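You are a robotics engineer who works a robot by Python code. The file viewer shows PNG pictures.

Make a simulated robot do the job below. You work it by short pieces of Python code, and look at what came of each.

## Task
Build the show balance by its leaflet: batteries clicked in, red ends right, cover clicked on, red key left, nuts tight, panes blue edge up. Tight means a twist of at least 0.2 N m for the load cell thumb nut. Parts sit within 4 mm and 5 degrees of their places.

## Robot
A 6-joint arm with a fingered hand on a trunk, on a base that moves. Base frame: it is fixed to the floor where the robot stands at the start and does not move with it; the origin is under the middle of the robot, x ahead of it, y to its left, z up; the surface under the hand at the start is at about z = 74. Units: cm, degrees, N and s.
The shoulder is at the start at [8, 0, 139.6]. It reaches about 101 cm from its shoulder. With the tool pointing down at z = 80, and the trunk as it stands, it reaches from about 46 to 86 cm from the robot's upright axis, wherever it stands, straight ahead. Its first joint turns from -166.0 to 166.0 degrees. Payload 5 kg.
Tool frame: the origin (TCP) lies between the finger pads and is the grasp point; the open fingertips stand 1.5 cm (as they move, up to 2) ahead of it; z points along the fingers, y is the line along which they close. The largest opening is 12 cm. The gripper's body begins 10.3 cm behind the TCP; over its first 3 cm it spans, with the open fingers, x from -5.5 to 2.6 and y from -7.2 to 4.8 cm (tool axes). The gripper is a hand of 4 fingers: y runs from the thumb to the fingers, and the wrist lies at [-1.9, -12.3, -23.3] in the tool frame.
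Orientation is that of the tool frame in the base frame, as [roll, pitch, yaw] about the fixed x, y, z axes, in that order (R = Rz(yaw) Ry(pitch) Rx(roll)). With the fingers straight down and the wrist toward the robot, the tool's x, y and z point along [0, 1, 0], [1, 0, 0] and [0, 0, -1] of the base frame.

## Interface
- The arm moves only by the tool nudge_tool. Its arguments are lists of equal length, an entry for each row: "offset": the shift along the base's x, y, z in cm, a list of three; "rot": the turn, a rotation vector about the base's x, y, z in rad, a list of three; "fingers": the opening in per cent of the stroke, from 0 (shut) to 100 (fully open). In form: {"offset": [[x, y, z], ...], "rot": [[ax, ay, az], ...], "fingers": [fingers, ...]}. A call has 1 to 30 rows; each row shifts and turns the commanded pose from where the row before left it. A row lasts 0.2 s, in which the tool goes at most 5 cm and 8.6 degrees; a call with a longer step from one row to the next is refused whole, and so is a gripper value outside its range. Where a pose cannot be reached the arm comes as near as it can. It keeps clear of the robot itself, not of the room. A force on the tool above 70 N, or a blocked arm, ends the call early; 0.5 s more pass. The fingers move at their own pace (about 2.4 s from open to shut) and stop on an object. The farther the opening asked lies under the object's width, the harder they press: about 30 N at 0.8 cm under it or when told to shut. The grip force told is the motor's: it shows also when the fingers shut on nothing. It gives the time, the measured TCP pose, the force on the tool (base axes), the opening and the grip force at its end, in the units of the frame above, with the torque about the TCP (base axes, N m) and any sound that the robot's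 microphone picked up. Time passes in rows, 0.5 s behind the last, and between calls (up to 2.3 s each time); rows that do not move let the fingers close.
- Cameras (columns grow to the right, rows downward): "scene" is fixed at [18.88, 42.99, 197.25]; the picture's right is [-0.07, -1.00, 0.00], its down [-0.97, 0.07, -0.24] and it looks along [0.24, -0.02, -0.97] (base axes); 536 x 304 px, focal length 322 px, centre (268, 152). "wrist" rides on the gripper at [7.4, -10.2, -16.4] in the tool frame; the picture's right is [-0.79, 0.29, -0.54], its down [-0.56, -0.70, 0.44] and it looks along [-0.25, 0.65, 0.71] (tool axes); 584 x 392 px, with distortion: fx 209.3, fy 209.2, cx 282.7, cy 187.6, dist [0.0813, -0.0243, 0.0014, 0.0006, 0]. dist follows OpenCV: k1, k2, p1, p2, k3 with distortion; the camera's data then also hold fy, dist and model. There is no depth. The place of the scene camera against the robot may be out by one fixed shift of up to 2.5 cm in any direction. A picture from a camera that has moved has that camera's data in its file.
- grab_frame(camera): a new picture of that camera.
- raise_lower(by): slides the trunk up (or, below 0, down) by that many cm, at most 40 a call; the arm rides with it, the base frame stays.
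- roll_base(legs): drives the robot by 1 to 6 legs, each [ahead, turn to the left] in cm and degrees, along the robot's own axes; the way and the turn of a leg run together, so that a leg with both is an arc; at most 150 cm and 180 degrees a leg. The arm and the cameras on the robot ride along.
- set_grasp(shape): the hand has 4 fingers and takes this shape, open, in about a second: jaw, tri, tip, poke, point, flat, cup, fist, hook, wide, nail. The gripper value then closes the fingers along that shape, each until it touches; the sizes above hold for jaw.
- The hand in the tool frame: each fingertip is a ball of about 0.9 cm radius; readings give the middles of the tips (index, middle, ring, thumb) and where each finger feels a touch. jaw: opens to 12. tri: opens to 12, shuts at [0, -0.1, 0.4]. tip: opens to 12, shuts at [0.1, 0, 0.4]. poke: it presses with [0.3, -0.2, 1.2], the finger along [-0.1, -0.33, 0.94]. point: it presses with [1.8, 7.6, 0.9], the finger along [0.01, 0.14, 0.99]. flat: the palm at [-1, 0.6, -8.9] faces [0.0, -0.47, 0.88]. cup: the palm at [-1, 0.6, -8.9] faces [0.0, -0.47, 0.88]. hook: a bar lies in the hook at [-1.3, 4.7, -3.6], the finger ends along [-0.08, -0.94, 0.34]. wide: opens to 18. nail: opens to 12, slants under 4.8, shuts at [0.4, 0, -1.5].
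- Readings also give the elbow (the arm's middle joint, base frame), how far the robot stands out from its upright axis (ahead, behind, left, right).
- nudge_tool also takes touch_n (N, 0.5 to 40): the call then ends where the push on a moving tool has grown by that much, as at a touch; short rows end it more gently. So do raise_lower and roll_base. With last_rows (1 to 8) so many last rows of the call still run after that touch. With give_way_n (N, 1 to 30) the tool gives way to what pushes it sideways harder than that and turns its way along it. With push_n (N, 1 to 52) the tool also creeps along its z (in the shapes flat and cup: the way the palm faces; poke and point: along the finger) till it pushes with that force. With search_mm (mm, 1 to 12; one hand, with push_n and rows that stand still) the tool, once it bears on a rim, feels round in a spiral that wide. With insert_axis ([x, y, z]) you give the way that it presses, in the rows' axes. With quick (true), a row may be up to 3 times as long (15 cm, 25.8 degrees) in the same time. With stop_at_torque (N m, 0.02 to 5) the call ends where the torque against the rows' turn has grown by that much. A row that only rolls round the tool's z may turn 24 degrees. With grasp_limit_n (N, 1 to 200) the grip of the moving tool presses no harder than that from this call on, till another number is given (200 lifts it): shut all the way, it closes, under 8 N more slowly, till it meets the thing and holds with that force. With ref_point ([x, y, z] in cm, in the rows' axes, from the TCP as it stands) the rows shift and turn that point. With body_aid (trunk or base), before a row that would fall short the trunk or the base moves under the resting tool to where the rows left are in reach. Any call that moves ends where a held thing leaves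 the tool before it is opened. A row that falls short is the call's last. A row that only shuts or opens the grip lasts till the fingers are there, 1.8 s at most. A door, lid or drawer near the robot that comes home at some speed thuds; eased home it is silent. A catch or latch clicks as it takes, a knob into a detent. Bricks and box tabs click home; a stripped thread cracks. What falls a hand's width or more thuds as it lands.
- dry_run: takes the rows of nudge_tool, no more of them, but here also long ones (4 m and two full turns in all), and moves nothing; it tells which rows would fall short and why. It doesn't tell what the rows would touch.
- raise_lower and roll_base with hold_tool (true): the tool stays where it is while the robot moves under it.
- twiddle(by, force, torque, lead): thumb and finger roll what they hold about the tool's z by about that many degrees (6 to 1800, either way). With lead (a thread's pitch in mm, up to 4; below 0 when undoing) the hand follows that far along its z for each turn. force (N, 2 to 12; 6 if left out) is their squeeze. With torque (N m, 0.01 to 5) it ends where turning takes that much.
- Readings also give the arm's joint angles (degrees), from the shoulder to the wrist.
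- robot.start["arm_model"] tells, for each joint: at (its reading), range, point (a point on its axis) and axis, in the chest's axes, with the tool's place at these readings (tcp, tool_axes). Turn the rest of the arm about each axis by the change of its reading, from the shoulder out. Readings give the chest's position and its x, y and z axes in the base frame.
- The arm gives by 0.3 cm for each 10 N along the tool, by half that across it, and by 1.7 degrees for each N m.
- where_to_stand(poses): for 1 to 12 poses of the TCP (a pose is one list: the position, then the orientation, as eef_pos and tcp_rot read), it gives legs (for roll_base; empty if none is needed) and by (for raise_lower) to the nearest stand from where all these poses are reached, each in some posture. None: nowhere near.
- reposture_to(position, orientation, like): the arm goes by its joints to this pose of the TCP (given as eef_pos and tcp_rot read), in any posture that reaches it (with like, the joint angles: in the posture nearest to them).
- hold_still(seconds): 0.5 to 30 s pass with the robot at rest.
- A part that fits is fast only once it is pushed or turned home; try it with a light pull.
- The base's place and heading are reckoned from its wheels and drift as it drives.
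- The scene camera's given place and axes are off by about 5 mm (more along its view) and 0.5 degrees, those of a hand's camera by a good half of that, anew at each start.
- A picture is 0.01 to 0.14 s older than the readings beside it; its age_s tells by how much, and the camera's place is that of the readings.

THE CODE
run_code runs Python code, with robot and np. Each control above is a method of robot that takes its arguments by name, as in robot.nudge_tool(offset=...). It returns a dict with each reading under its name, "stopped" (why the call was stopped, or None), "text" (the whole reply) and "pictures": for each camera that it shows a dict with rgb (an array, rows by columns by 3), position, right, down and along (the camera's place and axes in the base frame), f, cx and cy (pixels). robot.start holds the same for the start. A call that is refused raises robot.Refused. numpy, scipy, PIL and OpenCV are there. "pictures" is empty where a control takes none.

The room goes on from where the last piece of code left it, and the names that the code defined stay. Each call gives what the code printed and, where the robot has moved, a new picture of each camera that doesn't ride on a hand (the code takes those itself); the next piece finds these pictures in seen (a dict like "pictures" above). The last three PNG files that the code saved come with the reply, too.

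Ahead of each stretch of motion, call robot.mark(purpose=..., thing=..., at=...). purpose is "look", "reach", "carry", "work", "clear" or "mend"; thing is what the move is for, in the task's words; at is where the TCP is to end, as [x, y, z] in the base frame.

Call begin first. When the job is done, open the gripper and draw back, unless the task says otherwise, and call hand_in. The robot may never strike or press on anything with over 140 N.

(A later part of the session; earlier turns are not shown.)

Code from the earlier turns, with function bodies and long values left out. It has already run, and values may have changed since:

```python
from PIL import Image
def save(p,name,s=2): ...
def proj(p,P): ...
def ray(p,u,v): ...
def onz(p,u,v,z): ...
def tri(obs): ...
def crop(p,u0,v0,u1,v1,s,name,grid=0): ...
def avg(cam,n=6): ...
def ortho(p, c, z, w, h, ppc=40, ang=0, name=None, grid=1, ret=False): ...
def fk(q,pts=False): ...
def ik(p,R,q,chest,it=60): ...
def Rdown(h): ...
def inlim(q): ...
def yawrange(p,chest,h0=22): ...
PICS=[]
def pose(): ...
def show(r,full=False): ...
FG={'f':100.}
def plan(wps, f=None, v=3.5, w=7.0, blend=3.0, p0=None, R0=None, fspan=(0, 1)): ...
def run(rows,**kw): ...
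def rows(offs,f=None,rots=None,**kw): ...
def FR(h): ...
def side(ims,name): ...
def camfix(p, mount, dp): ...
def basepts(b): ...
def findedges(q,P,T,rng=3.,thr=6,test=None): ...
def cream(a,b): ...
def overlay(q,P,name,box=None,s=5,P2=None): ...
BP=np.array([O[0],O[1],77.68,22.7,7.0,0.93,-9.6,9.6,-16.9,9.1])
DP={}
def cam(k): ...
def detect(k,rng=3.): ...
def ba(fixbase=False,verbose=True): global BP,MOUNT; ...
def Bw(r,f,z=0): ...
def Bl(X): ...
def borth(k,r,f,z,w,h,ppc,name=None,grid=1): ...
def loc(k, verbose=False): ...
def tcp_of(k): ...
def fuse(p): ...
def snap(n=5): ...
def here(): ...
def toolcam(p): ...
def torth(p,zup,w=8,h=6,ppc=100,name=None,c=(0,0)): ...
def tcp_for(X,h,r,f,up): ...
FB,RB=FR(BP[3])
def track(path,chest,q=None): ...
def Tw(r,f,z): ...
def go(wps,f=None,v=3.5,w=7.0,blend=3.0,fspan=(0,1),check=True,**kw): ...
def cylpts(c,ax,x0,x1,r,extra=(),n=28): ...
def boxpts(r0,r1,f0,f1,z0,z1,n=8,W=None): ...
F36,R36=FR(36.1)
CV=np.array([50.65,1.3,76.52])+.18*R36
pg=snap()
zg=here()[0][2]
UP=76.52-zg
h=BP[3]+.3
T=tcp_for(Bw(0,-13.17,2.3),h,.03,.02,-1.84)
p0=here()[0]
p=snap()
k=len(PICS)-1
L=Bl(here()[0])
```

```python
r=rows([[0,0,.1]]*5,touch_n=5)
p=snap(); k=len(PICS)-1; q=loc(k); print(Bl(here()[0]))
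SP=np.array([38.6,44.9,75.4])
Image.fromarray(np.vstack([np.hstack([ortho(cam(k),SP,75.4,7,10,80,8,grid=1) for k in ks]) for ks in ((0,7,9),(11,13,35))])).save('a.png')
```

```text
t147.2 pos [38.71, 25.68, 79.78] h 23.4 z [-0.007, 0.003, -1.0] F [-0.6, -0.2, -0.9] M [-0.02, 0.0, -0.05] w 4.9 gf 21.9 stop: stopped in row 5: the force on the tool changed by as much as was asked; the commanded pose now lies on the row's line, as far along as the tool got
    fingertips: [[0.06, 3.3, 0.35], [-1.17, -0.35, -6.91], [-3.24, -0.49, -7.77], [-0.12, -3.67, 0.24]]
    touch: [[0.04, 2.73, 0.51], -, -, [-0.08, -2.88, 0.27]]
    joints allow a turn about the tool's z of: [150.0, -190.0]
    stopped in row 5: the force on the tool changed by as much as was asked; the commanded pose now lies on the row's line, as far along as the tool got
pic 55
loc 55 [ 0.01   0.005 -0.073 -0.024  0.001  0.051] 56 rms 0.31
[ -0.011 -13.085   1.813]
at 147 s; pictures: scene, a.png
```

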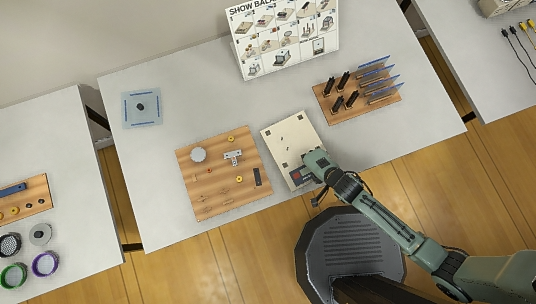

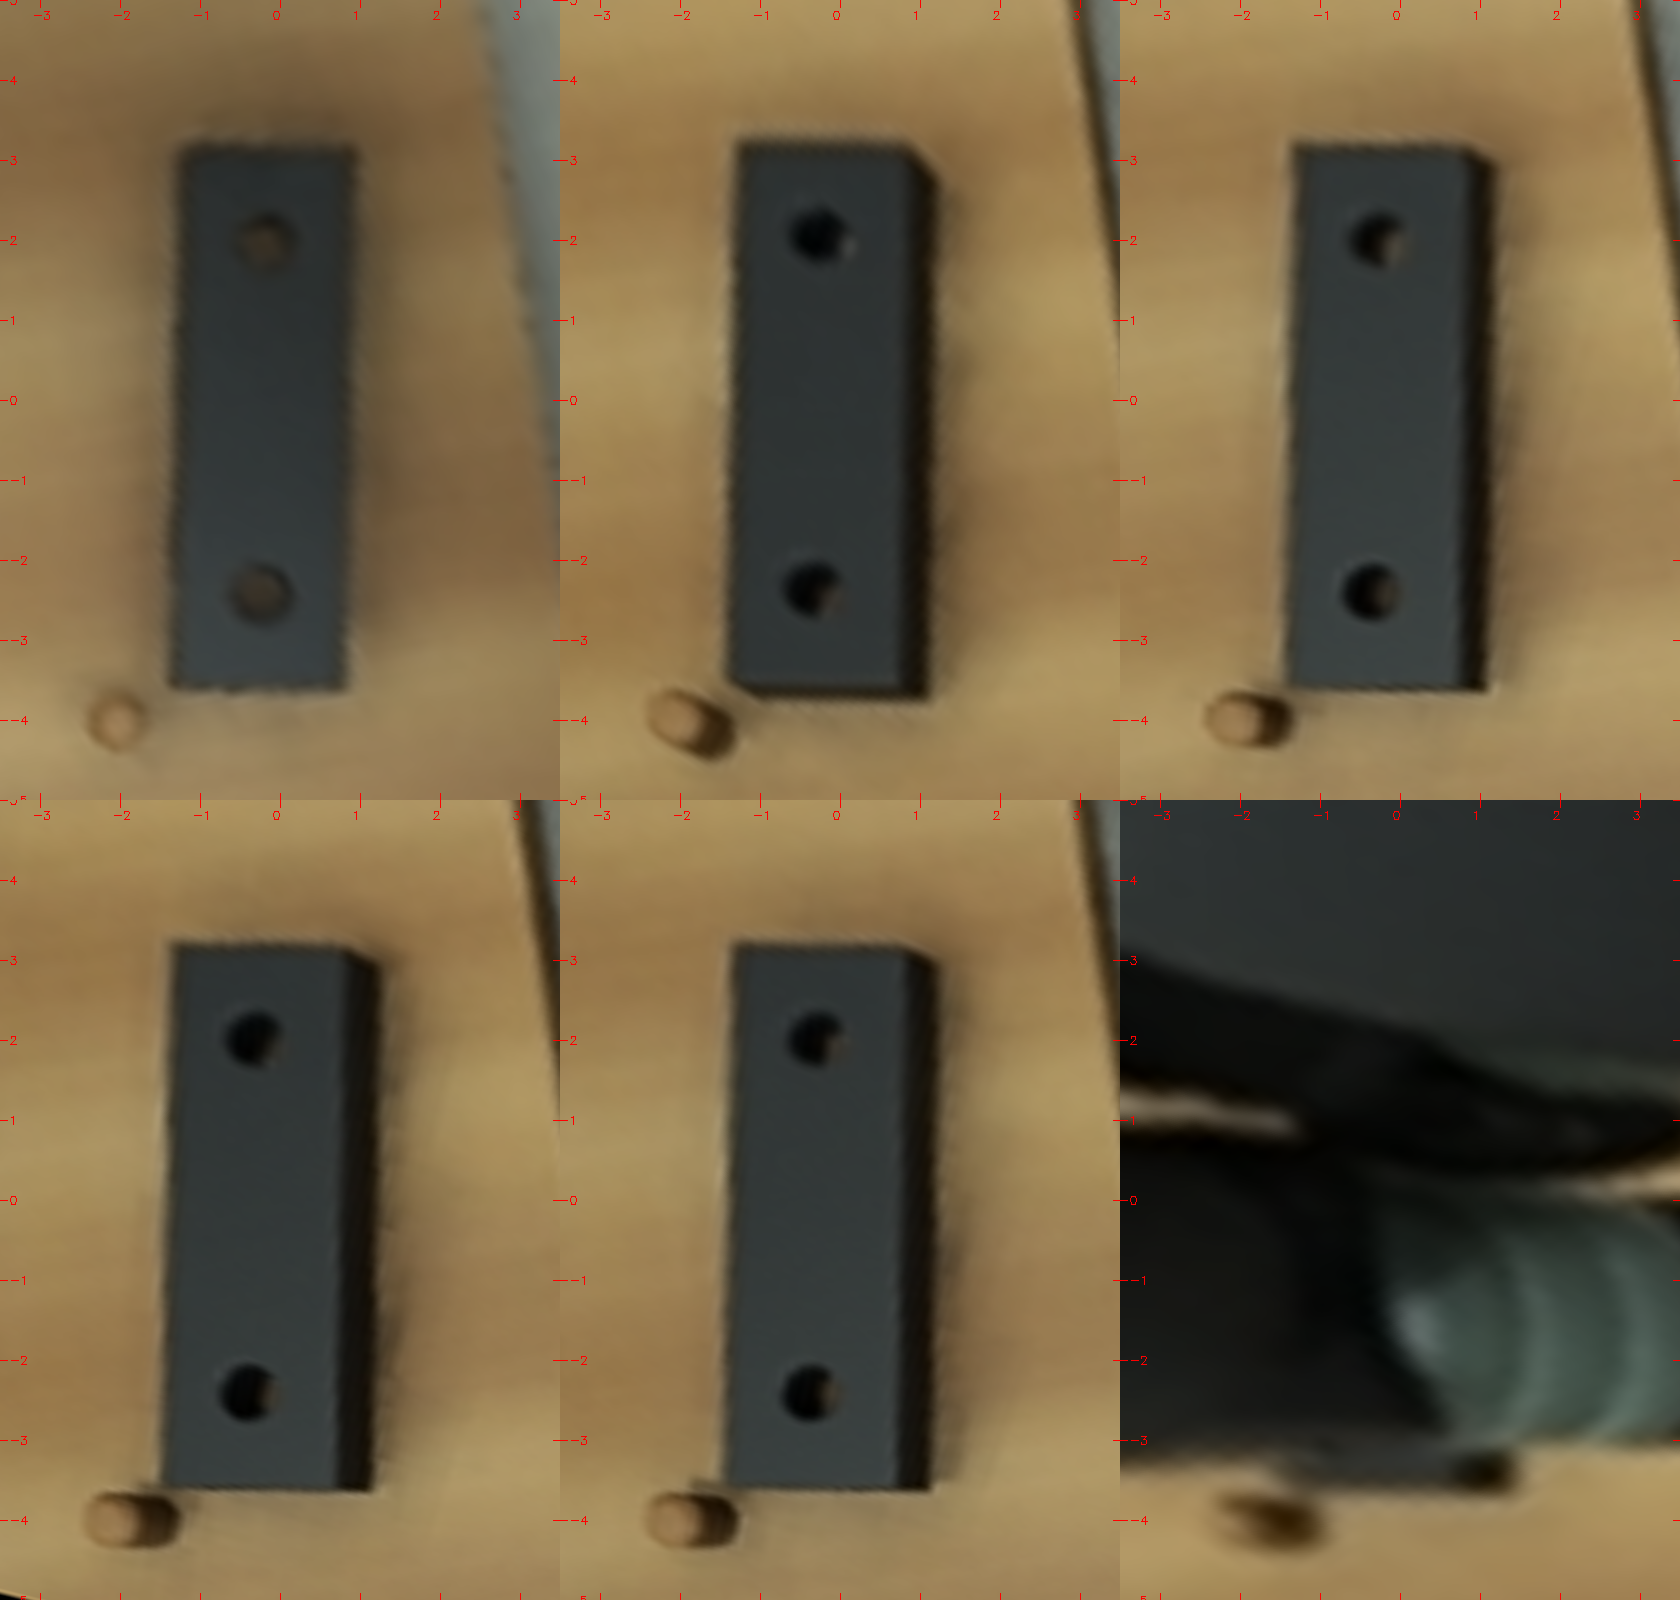

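```python
robot.mark(purpose='clear',thing='cover',at=(here()[0]+[0,0,5]).tolist())
r=rows([[0,0,0],[0,0,0],[0,0,.5],[0,0,1.2],[0,0,1.8],[0,0,1.5]],f=60)
F8,R8=FR(8); SP=np.array([38.6,44.9,75.58])-.22*F8-.22*R8
T=tcp_for(SP,97,-.35,0,0); T[2]=78.3
robot.mark(purpose='reach',thing='spacer',at=[T[0],T[1],74.4])
show(robot.set_grasp(shape='nail')); FG['f']=100
go([(T+[0,-3,5.5],Rdown(90)),(T,Rdown(97))],f=26,v=3,w=7,blend=2)
p=snap(); k=len(PICS)-1; q=loc(k)
ortho(cam(k),SP,75.58,14,10,100,7,'a.png',.5); save(p,'b.png',2)
```

```text
t149.8 pos [38.68, 25.71, 84.92] h 23.5 z [-0.005, 0.003, -1.0] F [0.0, 0.2, -0.7] M [-0.01, 0.03, -0.03] w 7.07 gf 0.1 stop: None
    fingertips: [[-0.02, 4.45, 0.52], [-1.08, -0.38, -5.56], [-3.3, -0.78, -6.66], [-0.02, -4.75, 0.35]]
    joints allow a turn about the tool's z of: [100.0, -140.0]
t150.8 pos [38.63, 25.71, 84.9] h 23.5 z [-0.005, 0.003, -1.0] F [-0.5, 0.5, 0.7] M [0.01, 0.02, -0.01] w 11.44 gf 0.1 stop: None
    fingertips: [[0.0, 6.91, 0.27], [-1.08, -0.38, -5.56], [-3.3, -0.78, -6.66], [0.01, -6.84, 0.16]]
t153.9 pos [38.76, 45.13, 78.3] h 97.2 z [0.001, 0.004, -1.0] F [-0.5, 0.7, 0.8] M [-0.05, 0.0, -0.01] w 3.21 gf 0.0 stop: None
    fingertips: [[0.47, 2.44, -1.59], [-1.09, -0.38, -5.46], [-3.3, -0.78, -6.66], [0.35, -2.6, -1.74]]
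    joints allow a turn about the tool's z of: [140.0, -40.0]
pic 56
loc 56 [ 0.015  0.     0.024  0.008 -0.029 -0.022] 21 rms 0.52
at 154 s; pictures: scene, a.png, b.png
```

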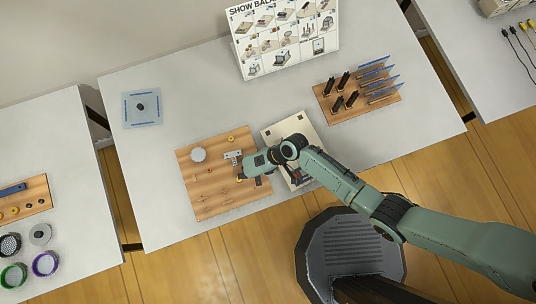

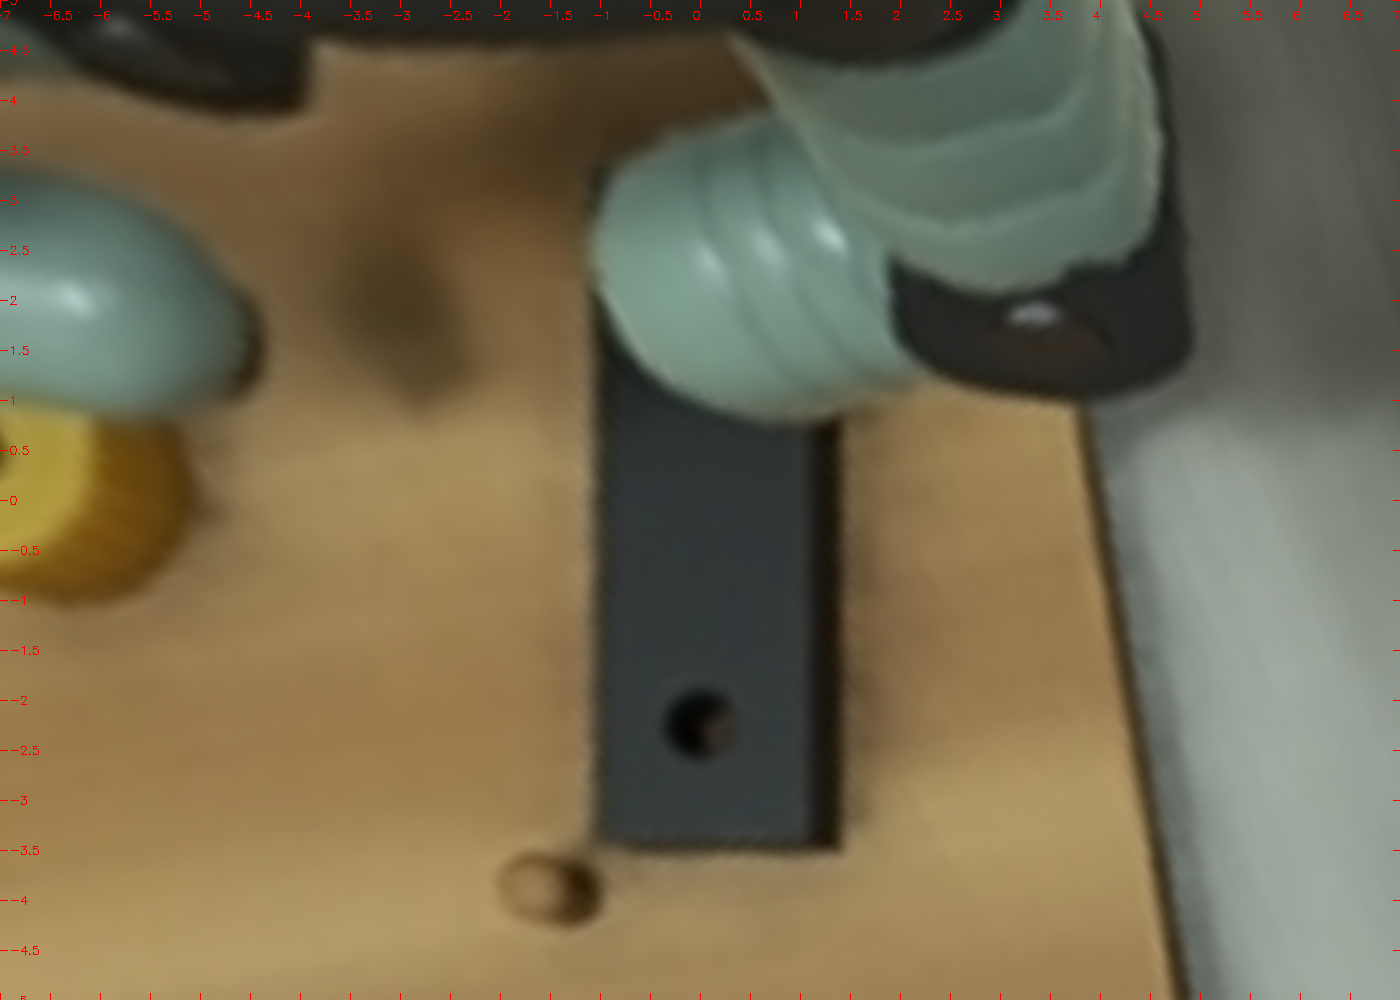

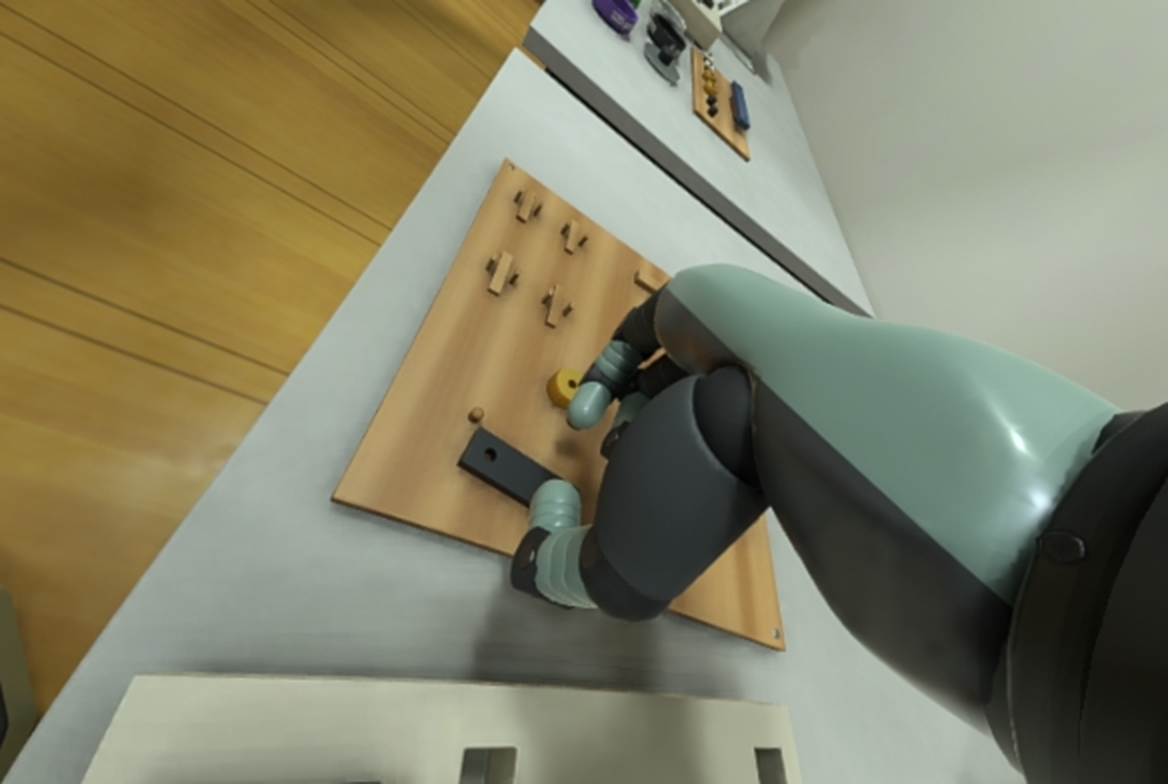

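```python
T=tcp_for(SP,97,-.38,0.08,0); T[2]=75.5
go([(T+[0,0,1],Rdown(97)),(T,None)],v=1.2,blend=.4)
r=rows([[0,0,-.2]]*8,touch_n=2.5)
p=snap(); k=len(PICS)-1; crop(p,220,160,340,290,11,'a.png',5)
```

```text
t155.3 pos [38.58, 45.07, 75.39] h 97.0 z [0.0, -0.002, -1.0] F [-0.3, -0.1, 0.0] M [-0.02, 0.01, 0.02] w 3.21 gf 0.0 stop: None
    fingertips: [[0.47, 2.44, -1.59], [-1.09, -0.38, -5.46], [-3.3, -0.78, -6.66], [0.35, -2.6, -1.74]]
    joints allow a turn about the tool's z of: [130.0, -30.0]
t157.4 pos [38.68, 45.11, 74.23] h 97.1 z [0.0, -0.002, -1.0] F [0.1, -0.3, 2.1] M [0.04, 0.01, 0.02] w 3.16 gf 0.1 stop: stopped in row 8: the force on the tool changed by as much as was asked; the commanded pose now lies on the row's line, as far along as the tool got
    fingertips: [[0.27, 2.48, -1.54], [-1.09, -0.38, -5.46], [-3.3, -0.78, -6.66], [0.35, -2.6, -1.74]]
    touch: [[0.83, 1.98, -0.61], -, -, -]
    joints allow a turn about the tool's z of: [120.0, -20.0]
    stopped in row 8: the force on the tool changed by as much as was asked; the commanded pose now lies on the row's line, as far along as the tool got
pic 57
at 157 s; pictures: scene, a.png
```

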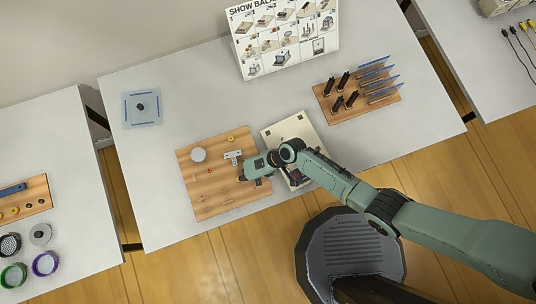

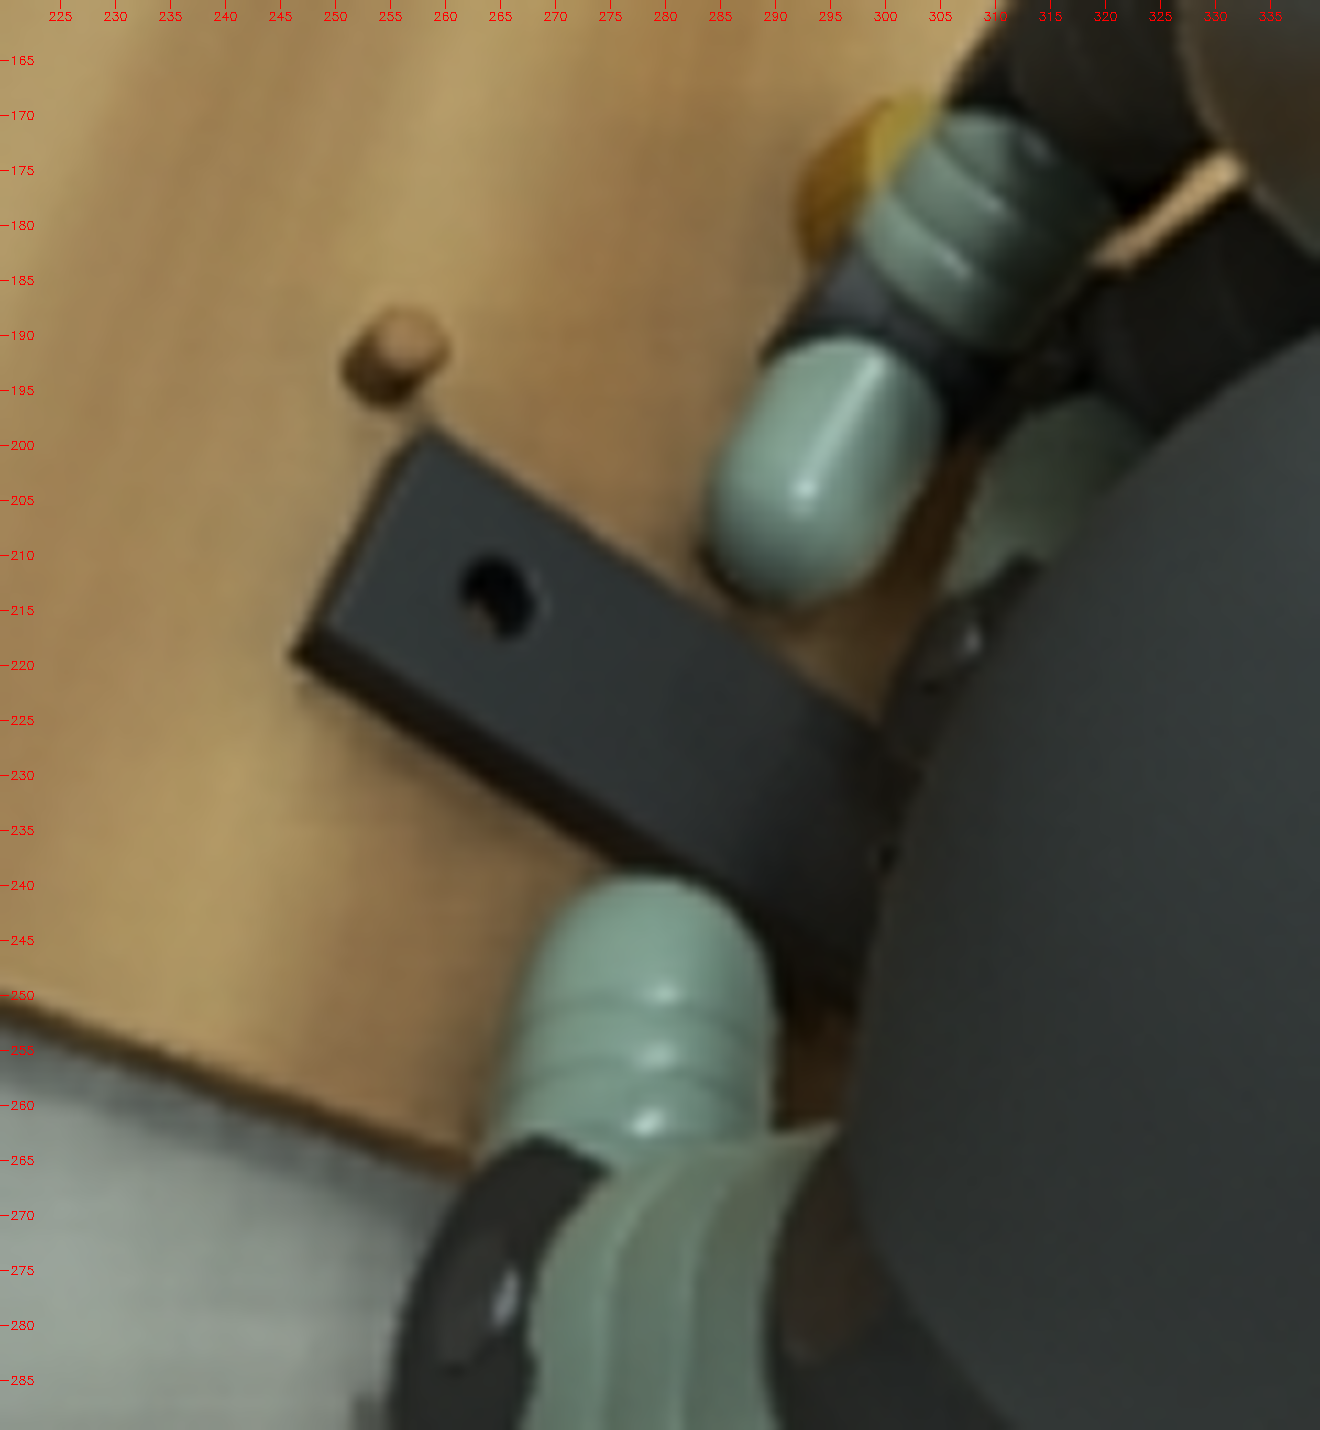

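```python
r=rows([[0,0,0]]*4,f=0,grasp_limit_n=5,push_n=3)
pg=snap(); zg=here()[0][2]
robot.mark(purpose='carry',thing='spacer',at=Bw(-3.7,0,0).tolist())
r=rows([[0,0,.4],[0,0,.8],[0,0,.8],[0,0,.8],[0,0,.6]],f=0)
p=snap(); side([torth(pg,1.2,8,6,105),torth(p,1.2,8,6,105)],'a.png'); print(zg)
```

```text
t159.6 pos [38.58, 45.04, 74.15] h 97.1 z [0.0, -0.002, -1.0] F [-0.6, -0.1, 3.8] M [0.0, 0.0, 0.0] w 1.87 gf 4.9 stop: None
    mean force: [-0.22, -0.47, 2.85]
    fingertips: [[0.45, 1.72, -1.43], [-1.13, -0.43, -6.7], [-3.3, -0.6, -7.62], [0.32, -2.03, -1.72]]
    touch: [[0.29, 0.99, -1.04], -, -, [0.38, -1.19, -1.42]]
    joints allow a turn about the tool's z of: [120.0, -20.0]
pic 58
t161.1 pos [38.53, 45.09, 77.36] h 97.1 z [0.0, -0.002, -1.0] F [-0.1, 0.7, 0.3] M [0.03, 0.01, 0.0] w 1.71 gf 5.6 stop: None
    fingertips: [[0.45, 1.72, -1.43], [-1.08, -0.3, -6.79], [-3.3, -0.6, -7.62], [0.32, -2.03, -1.72]]
    touch: [[0.34, 0.98, -1.18], -, -, [0.35, -1.27, -1.28]]
    joints allow a turn about the tool's z of: [140.0, -40.0]
pic 59
74.21112002605592
at 161 s; pictures: scene, a.png
```

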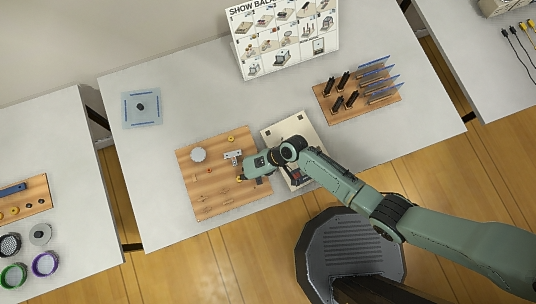

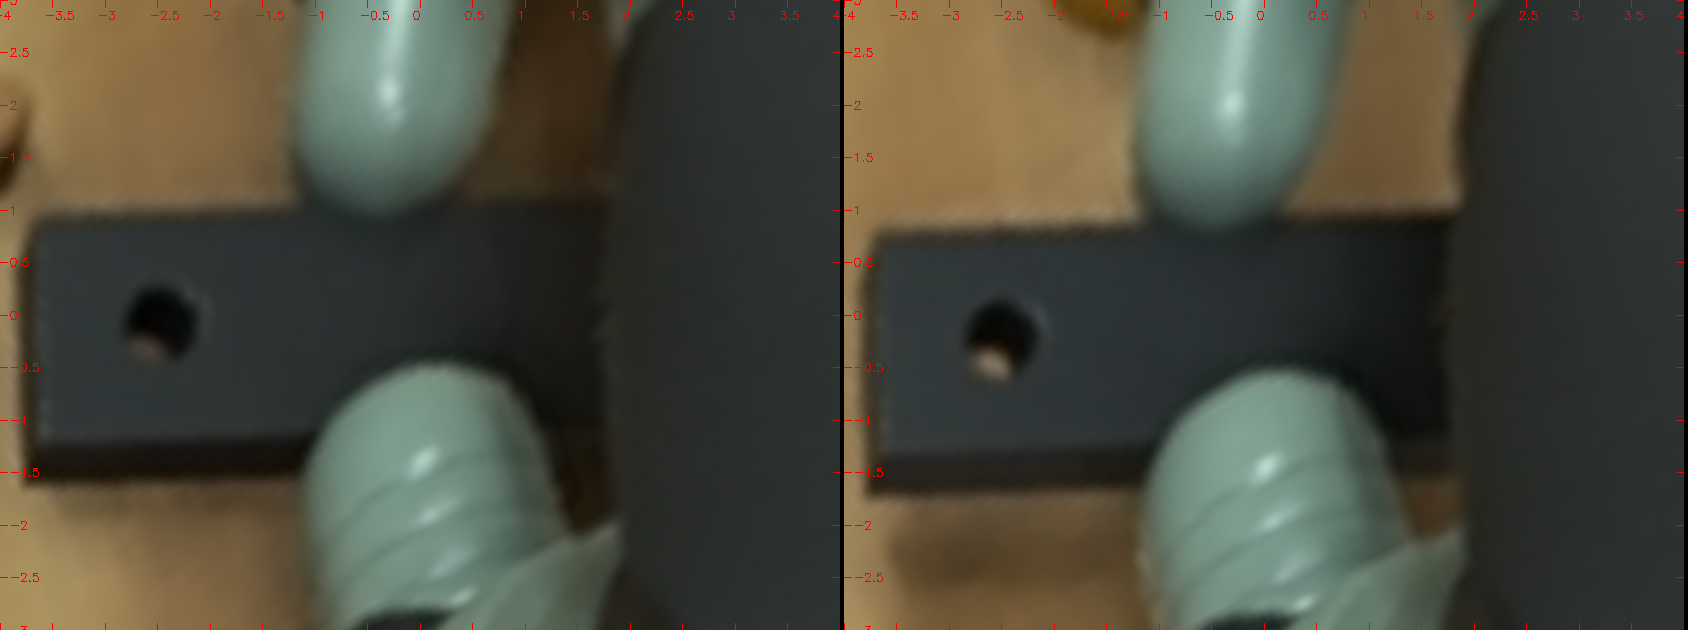

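```python
for k in (12,13,46,48,49): DP.setdefault(k,np.zeros(6))
ks=(7,11,12,13,46,48)
Image.fromarray(np.vstack([np.hstack([borth(k,-3.7,f,z,2,2,145,grid=.5) for k in ks]) for f,z in ((2.2,0),(2.2,3.4),(-2.2,0),(-2.2,3.4))])).save('a.png')
for k in ks: print(k,Bl(cam(k)['position']))
```

```text
7 [ -6.812 -21.103  23.361]
11 [ -4.812 -13.84   18.518]
12 [ -4.895 -13.799  16.094]
13 [ -4.852 -13.871  20.074]
46 [-13.399  -7.118  20.829]
48 [-13.269  -7.202  21.455]
at 161 s; pictures: a.png
```

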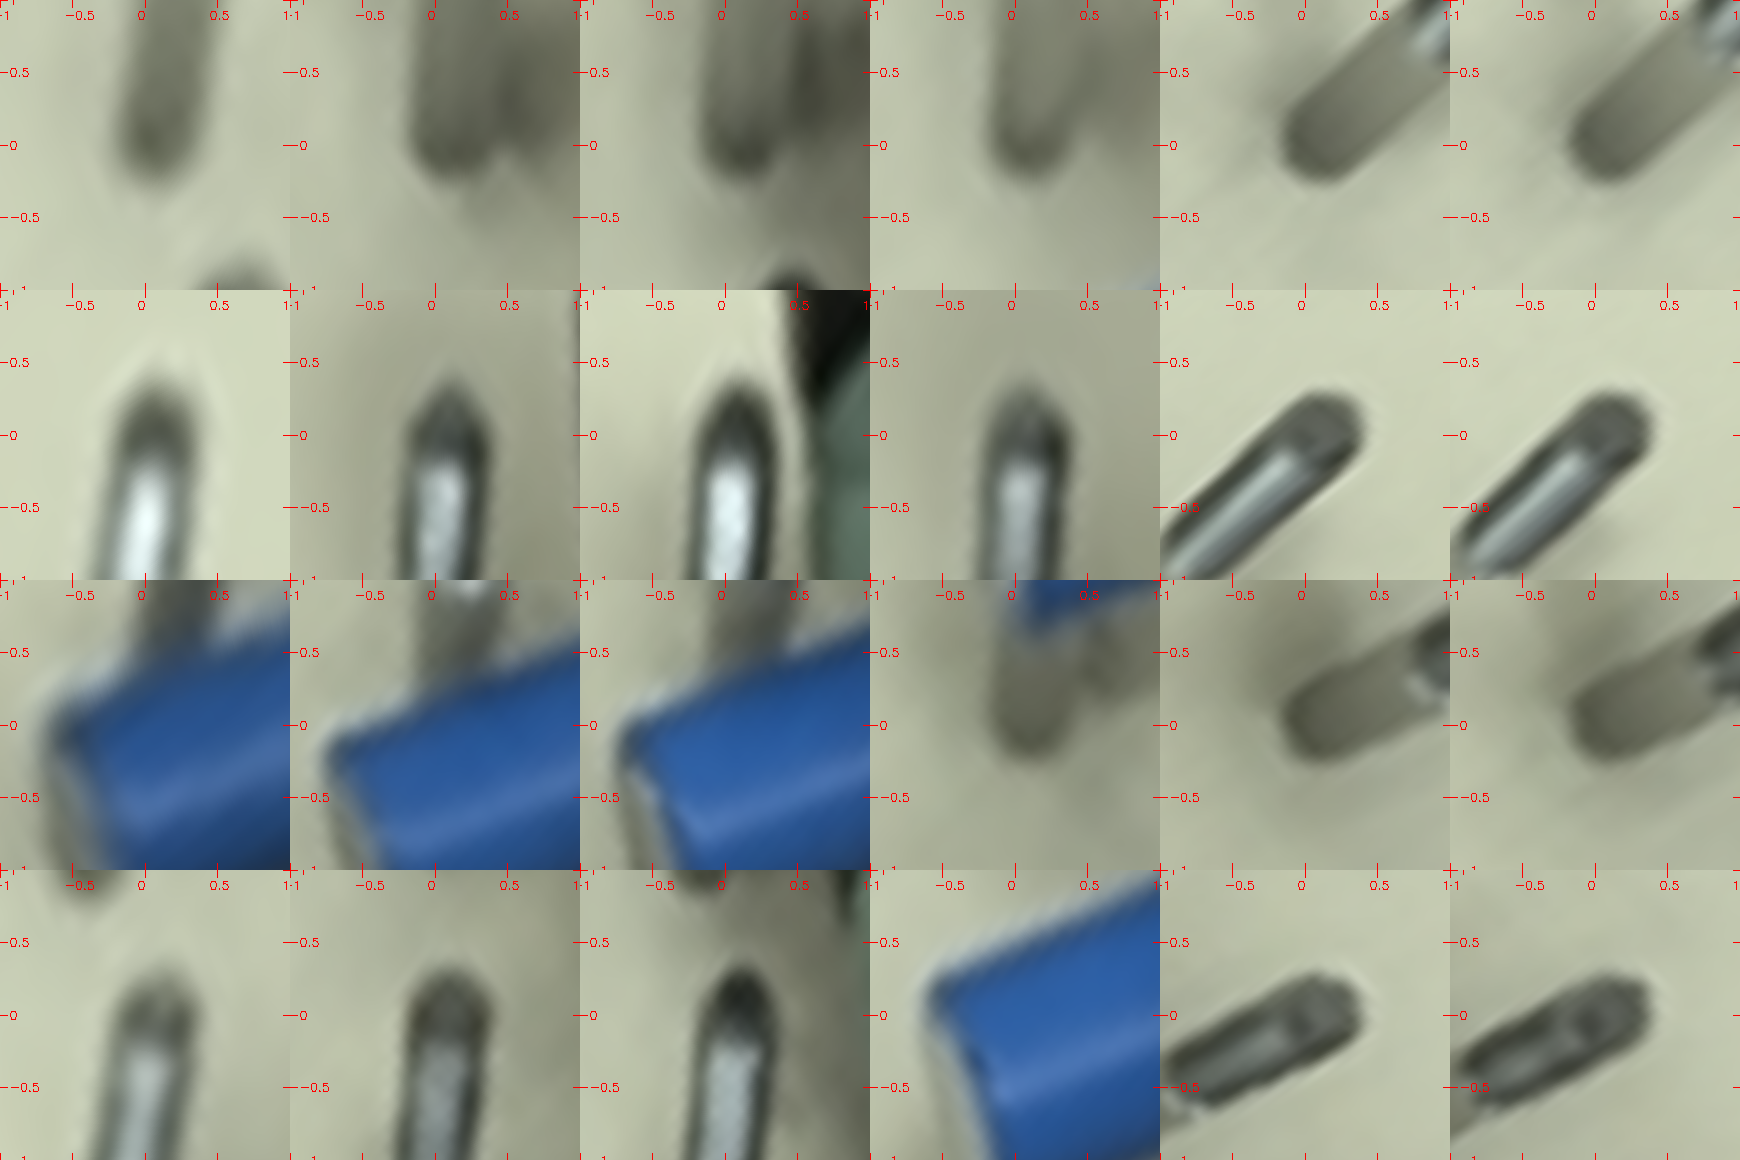

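```python
h=BP[3]+90-1.9; T=tcp_for(Bw(-3.6,0.02,4.65),h,-.3,-.155,1.2)
robot.mark(purpose='carry',thing='spacer',at=Bw(-3.6,0,0).tolist())
p0=here()[0]
go([(p0+[1,-.5,5],None),(T+[-.5,.5,1.4],Rdown(h)),(T,None)],v=2.0,w=4,blend=1.2)
p=snap(8); k=len(PICS)-1; q=loc(k); L=Bl(here()[0]); print(L)
side([torth(p,1.2,8,6,100),borth(k,-3.6,0.02,L[2]+1.2,6,8,120,grid=.5)],'a.png'); crop(p,220,160,340,290,11,'b.png',5)
```

```text
t164.1 pos [49.66, 34.34, 81.29] h 110.8 z [0.002, -0.001, -1.0] F [-0.5, -0.6, 0.1] M [-0.01, -0.02, 0.01] w 1.65 gf 4.8 stop: None
    fingertips: [[0.51, 1.6, -1.49], [-1.08, -0.3, -6.79], [-3.3, -0.6, -7.62], [0.23, -2.1, -1.62]]
    touch: [[0.08, 0.9, -1.05], -, -, [0.34, -1.38, -1.2]]
    joints allow a turn about the tool's z of: [190.0, -30.0]
pic 60
loc 60 [-0.027  0.012  0.024 -0.006  0.011  0.034] 31 rms 0.38
[-3.704  0.418  3.393]
at 164 s; pictures: scene, a.png, b.png
```

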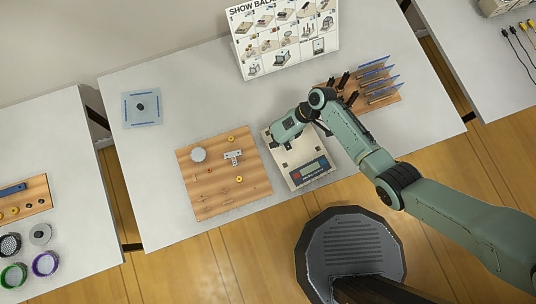

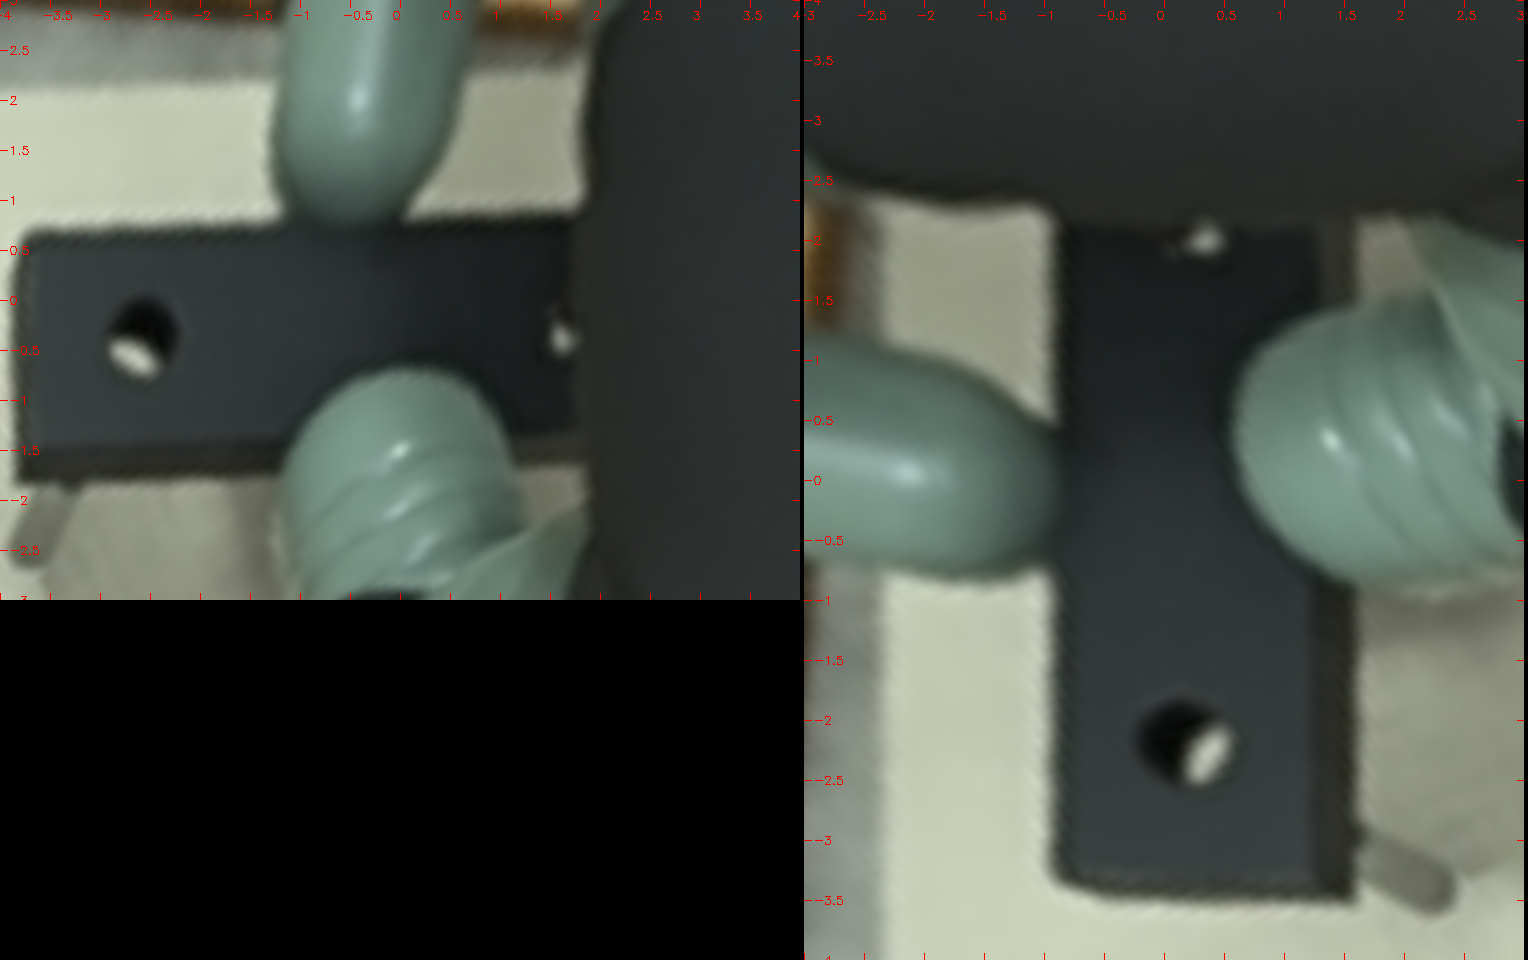

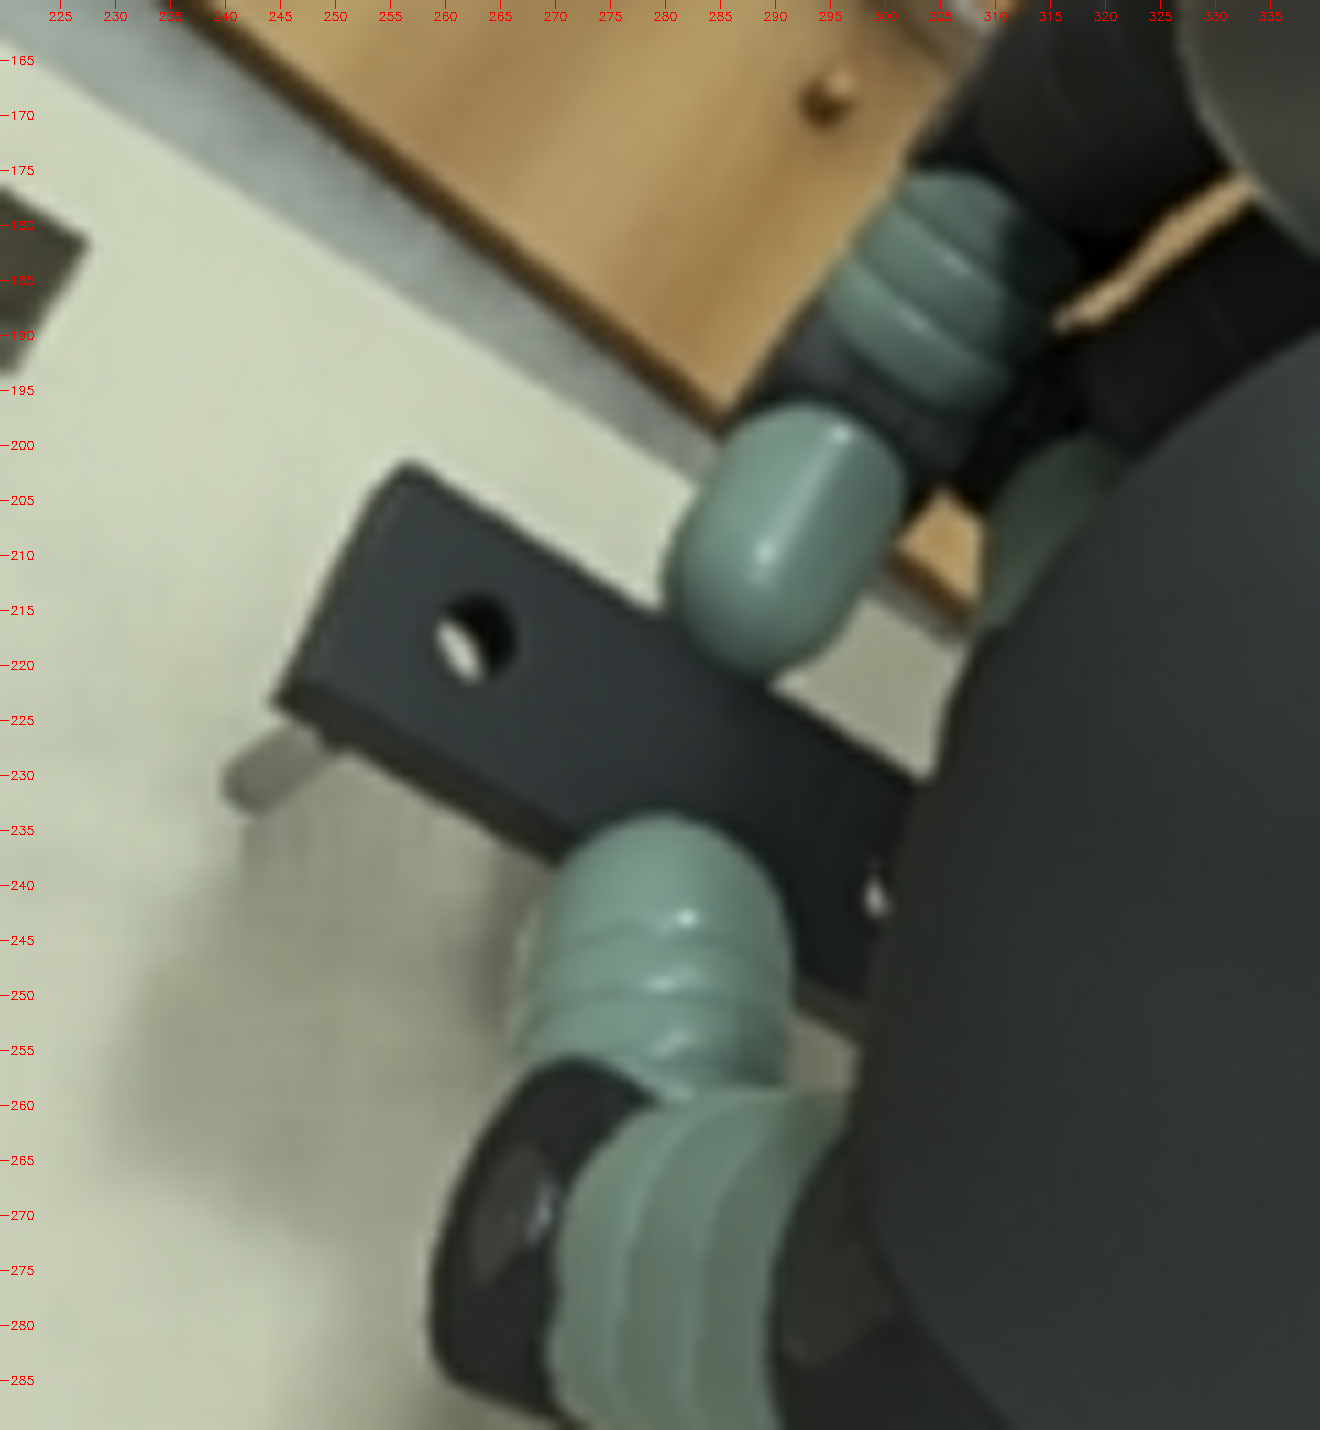

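```python
print(proj(q,Bw(-3.6,-2.18,0)))
r=rows([-.13*RB+[0,0,-.1],[0,0,-.1]]+[[0,0,-.15]]*8,touch_n=2.5)
p=snap(5); k=len(PICS)-1; q=loc(k); L=Bl(here()[0]); print(L)
side([torth(p,1.2,8,6,100),borth(k,-3.6,0.02,L[2]+1.12,6,8,100,grid=.5)],'a.png'); crop(p,220,160,340,290,11,'b.png',5)
```

```text
[242.401 230.906]
t165.8 pos [49.59, 34.58, 80.87] h 110.8 z [0.003, -0.003, -1.0] F [-0.3, -0.7, -0.8] M [0.0, 0.03, 0.0] w 1.61 gf 4.7 stop: stopped in row 6: the force on the tool changed by as much as was asked; the commanded pose now lies on the row's line, as far along as the tool got
    fingertips: [[0.51, 1.6, -1.49], [-1.08, -0.3, -6.79], [-3.3, -0.6, -7.62], [0.23, -2.1, -1.62]]
    touch: [[0.11, 0.91, -1.0], -, -, [0.36, -1.39, -1.25]]
    joints allow a turn about the tool's z of: [180.0, -20.0]
    stopped in row 6: the force on the tool changed by as much as was asked; the commanded pose now lies on the row's line, as far along as the tool got
pic 61
loc 61 [ 0.059 -0.025 -0.027 -0.013 -0.039 -0.063] 29 rms 0.45
[-3.836  0.465  2.929]
at 166 s; pictures: scene, a.png, b.png
```

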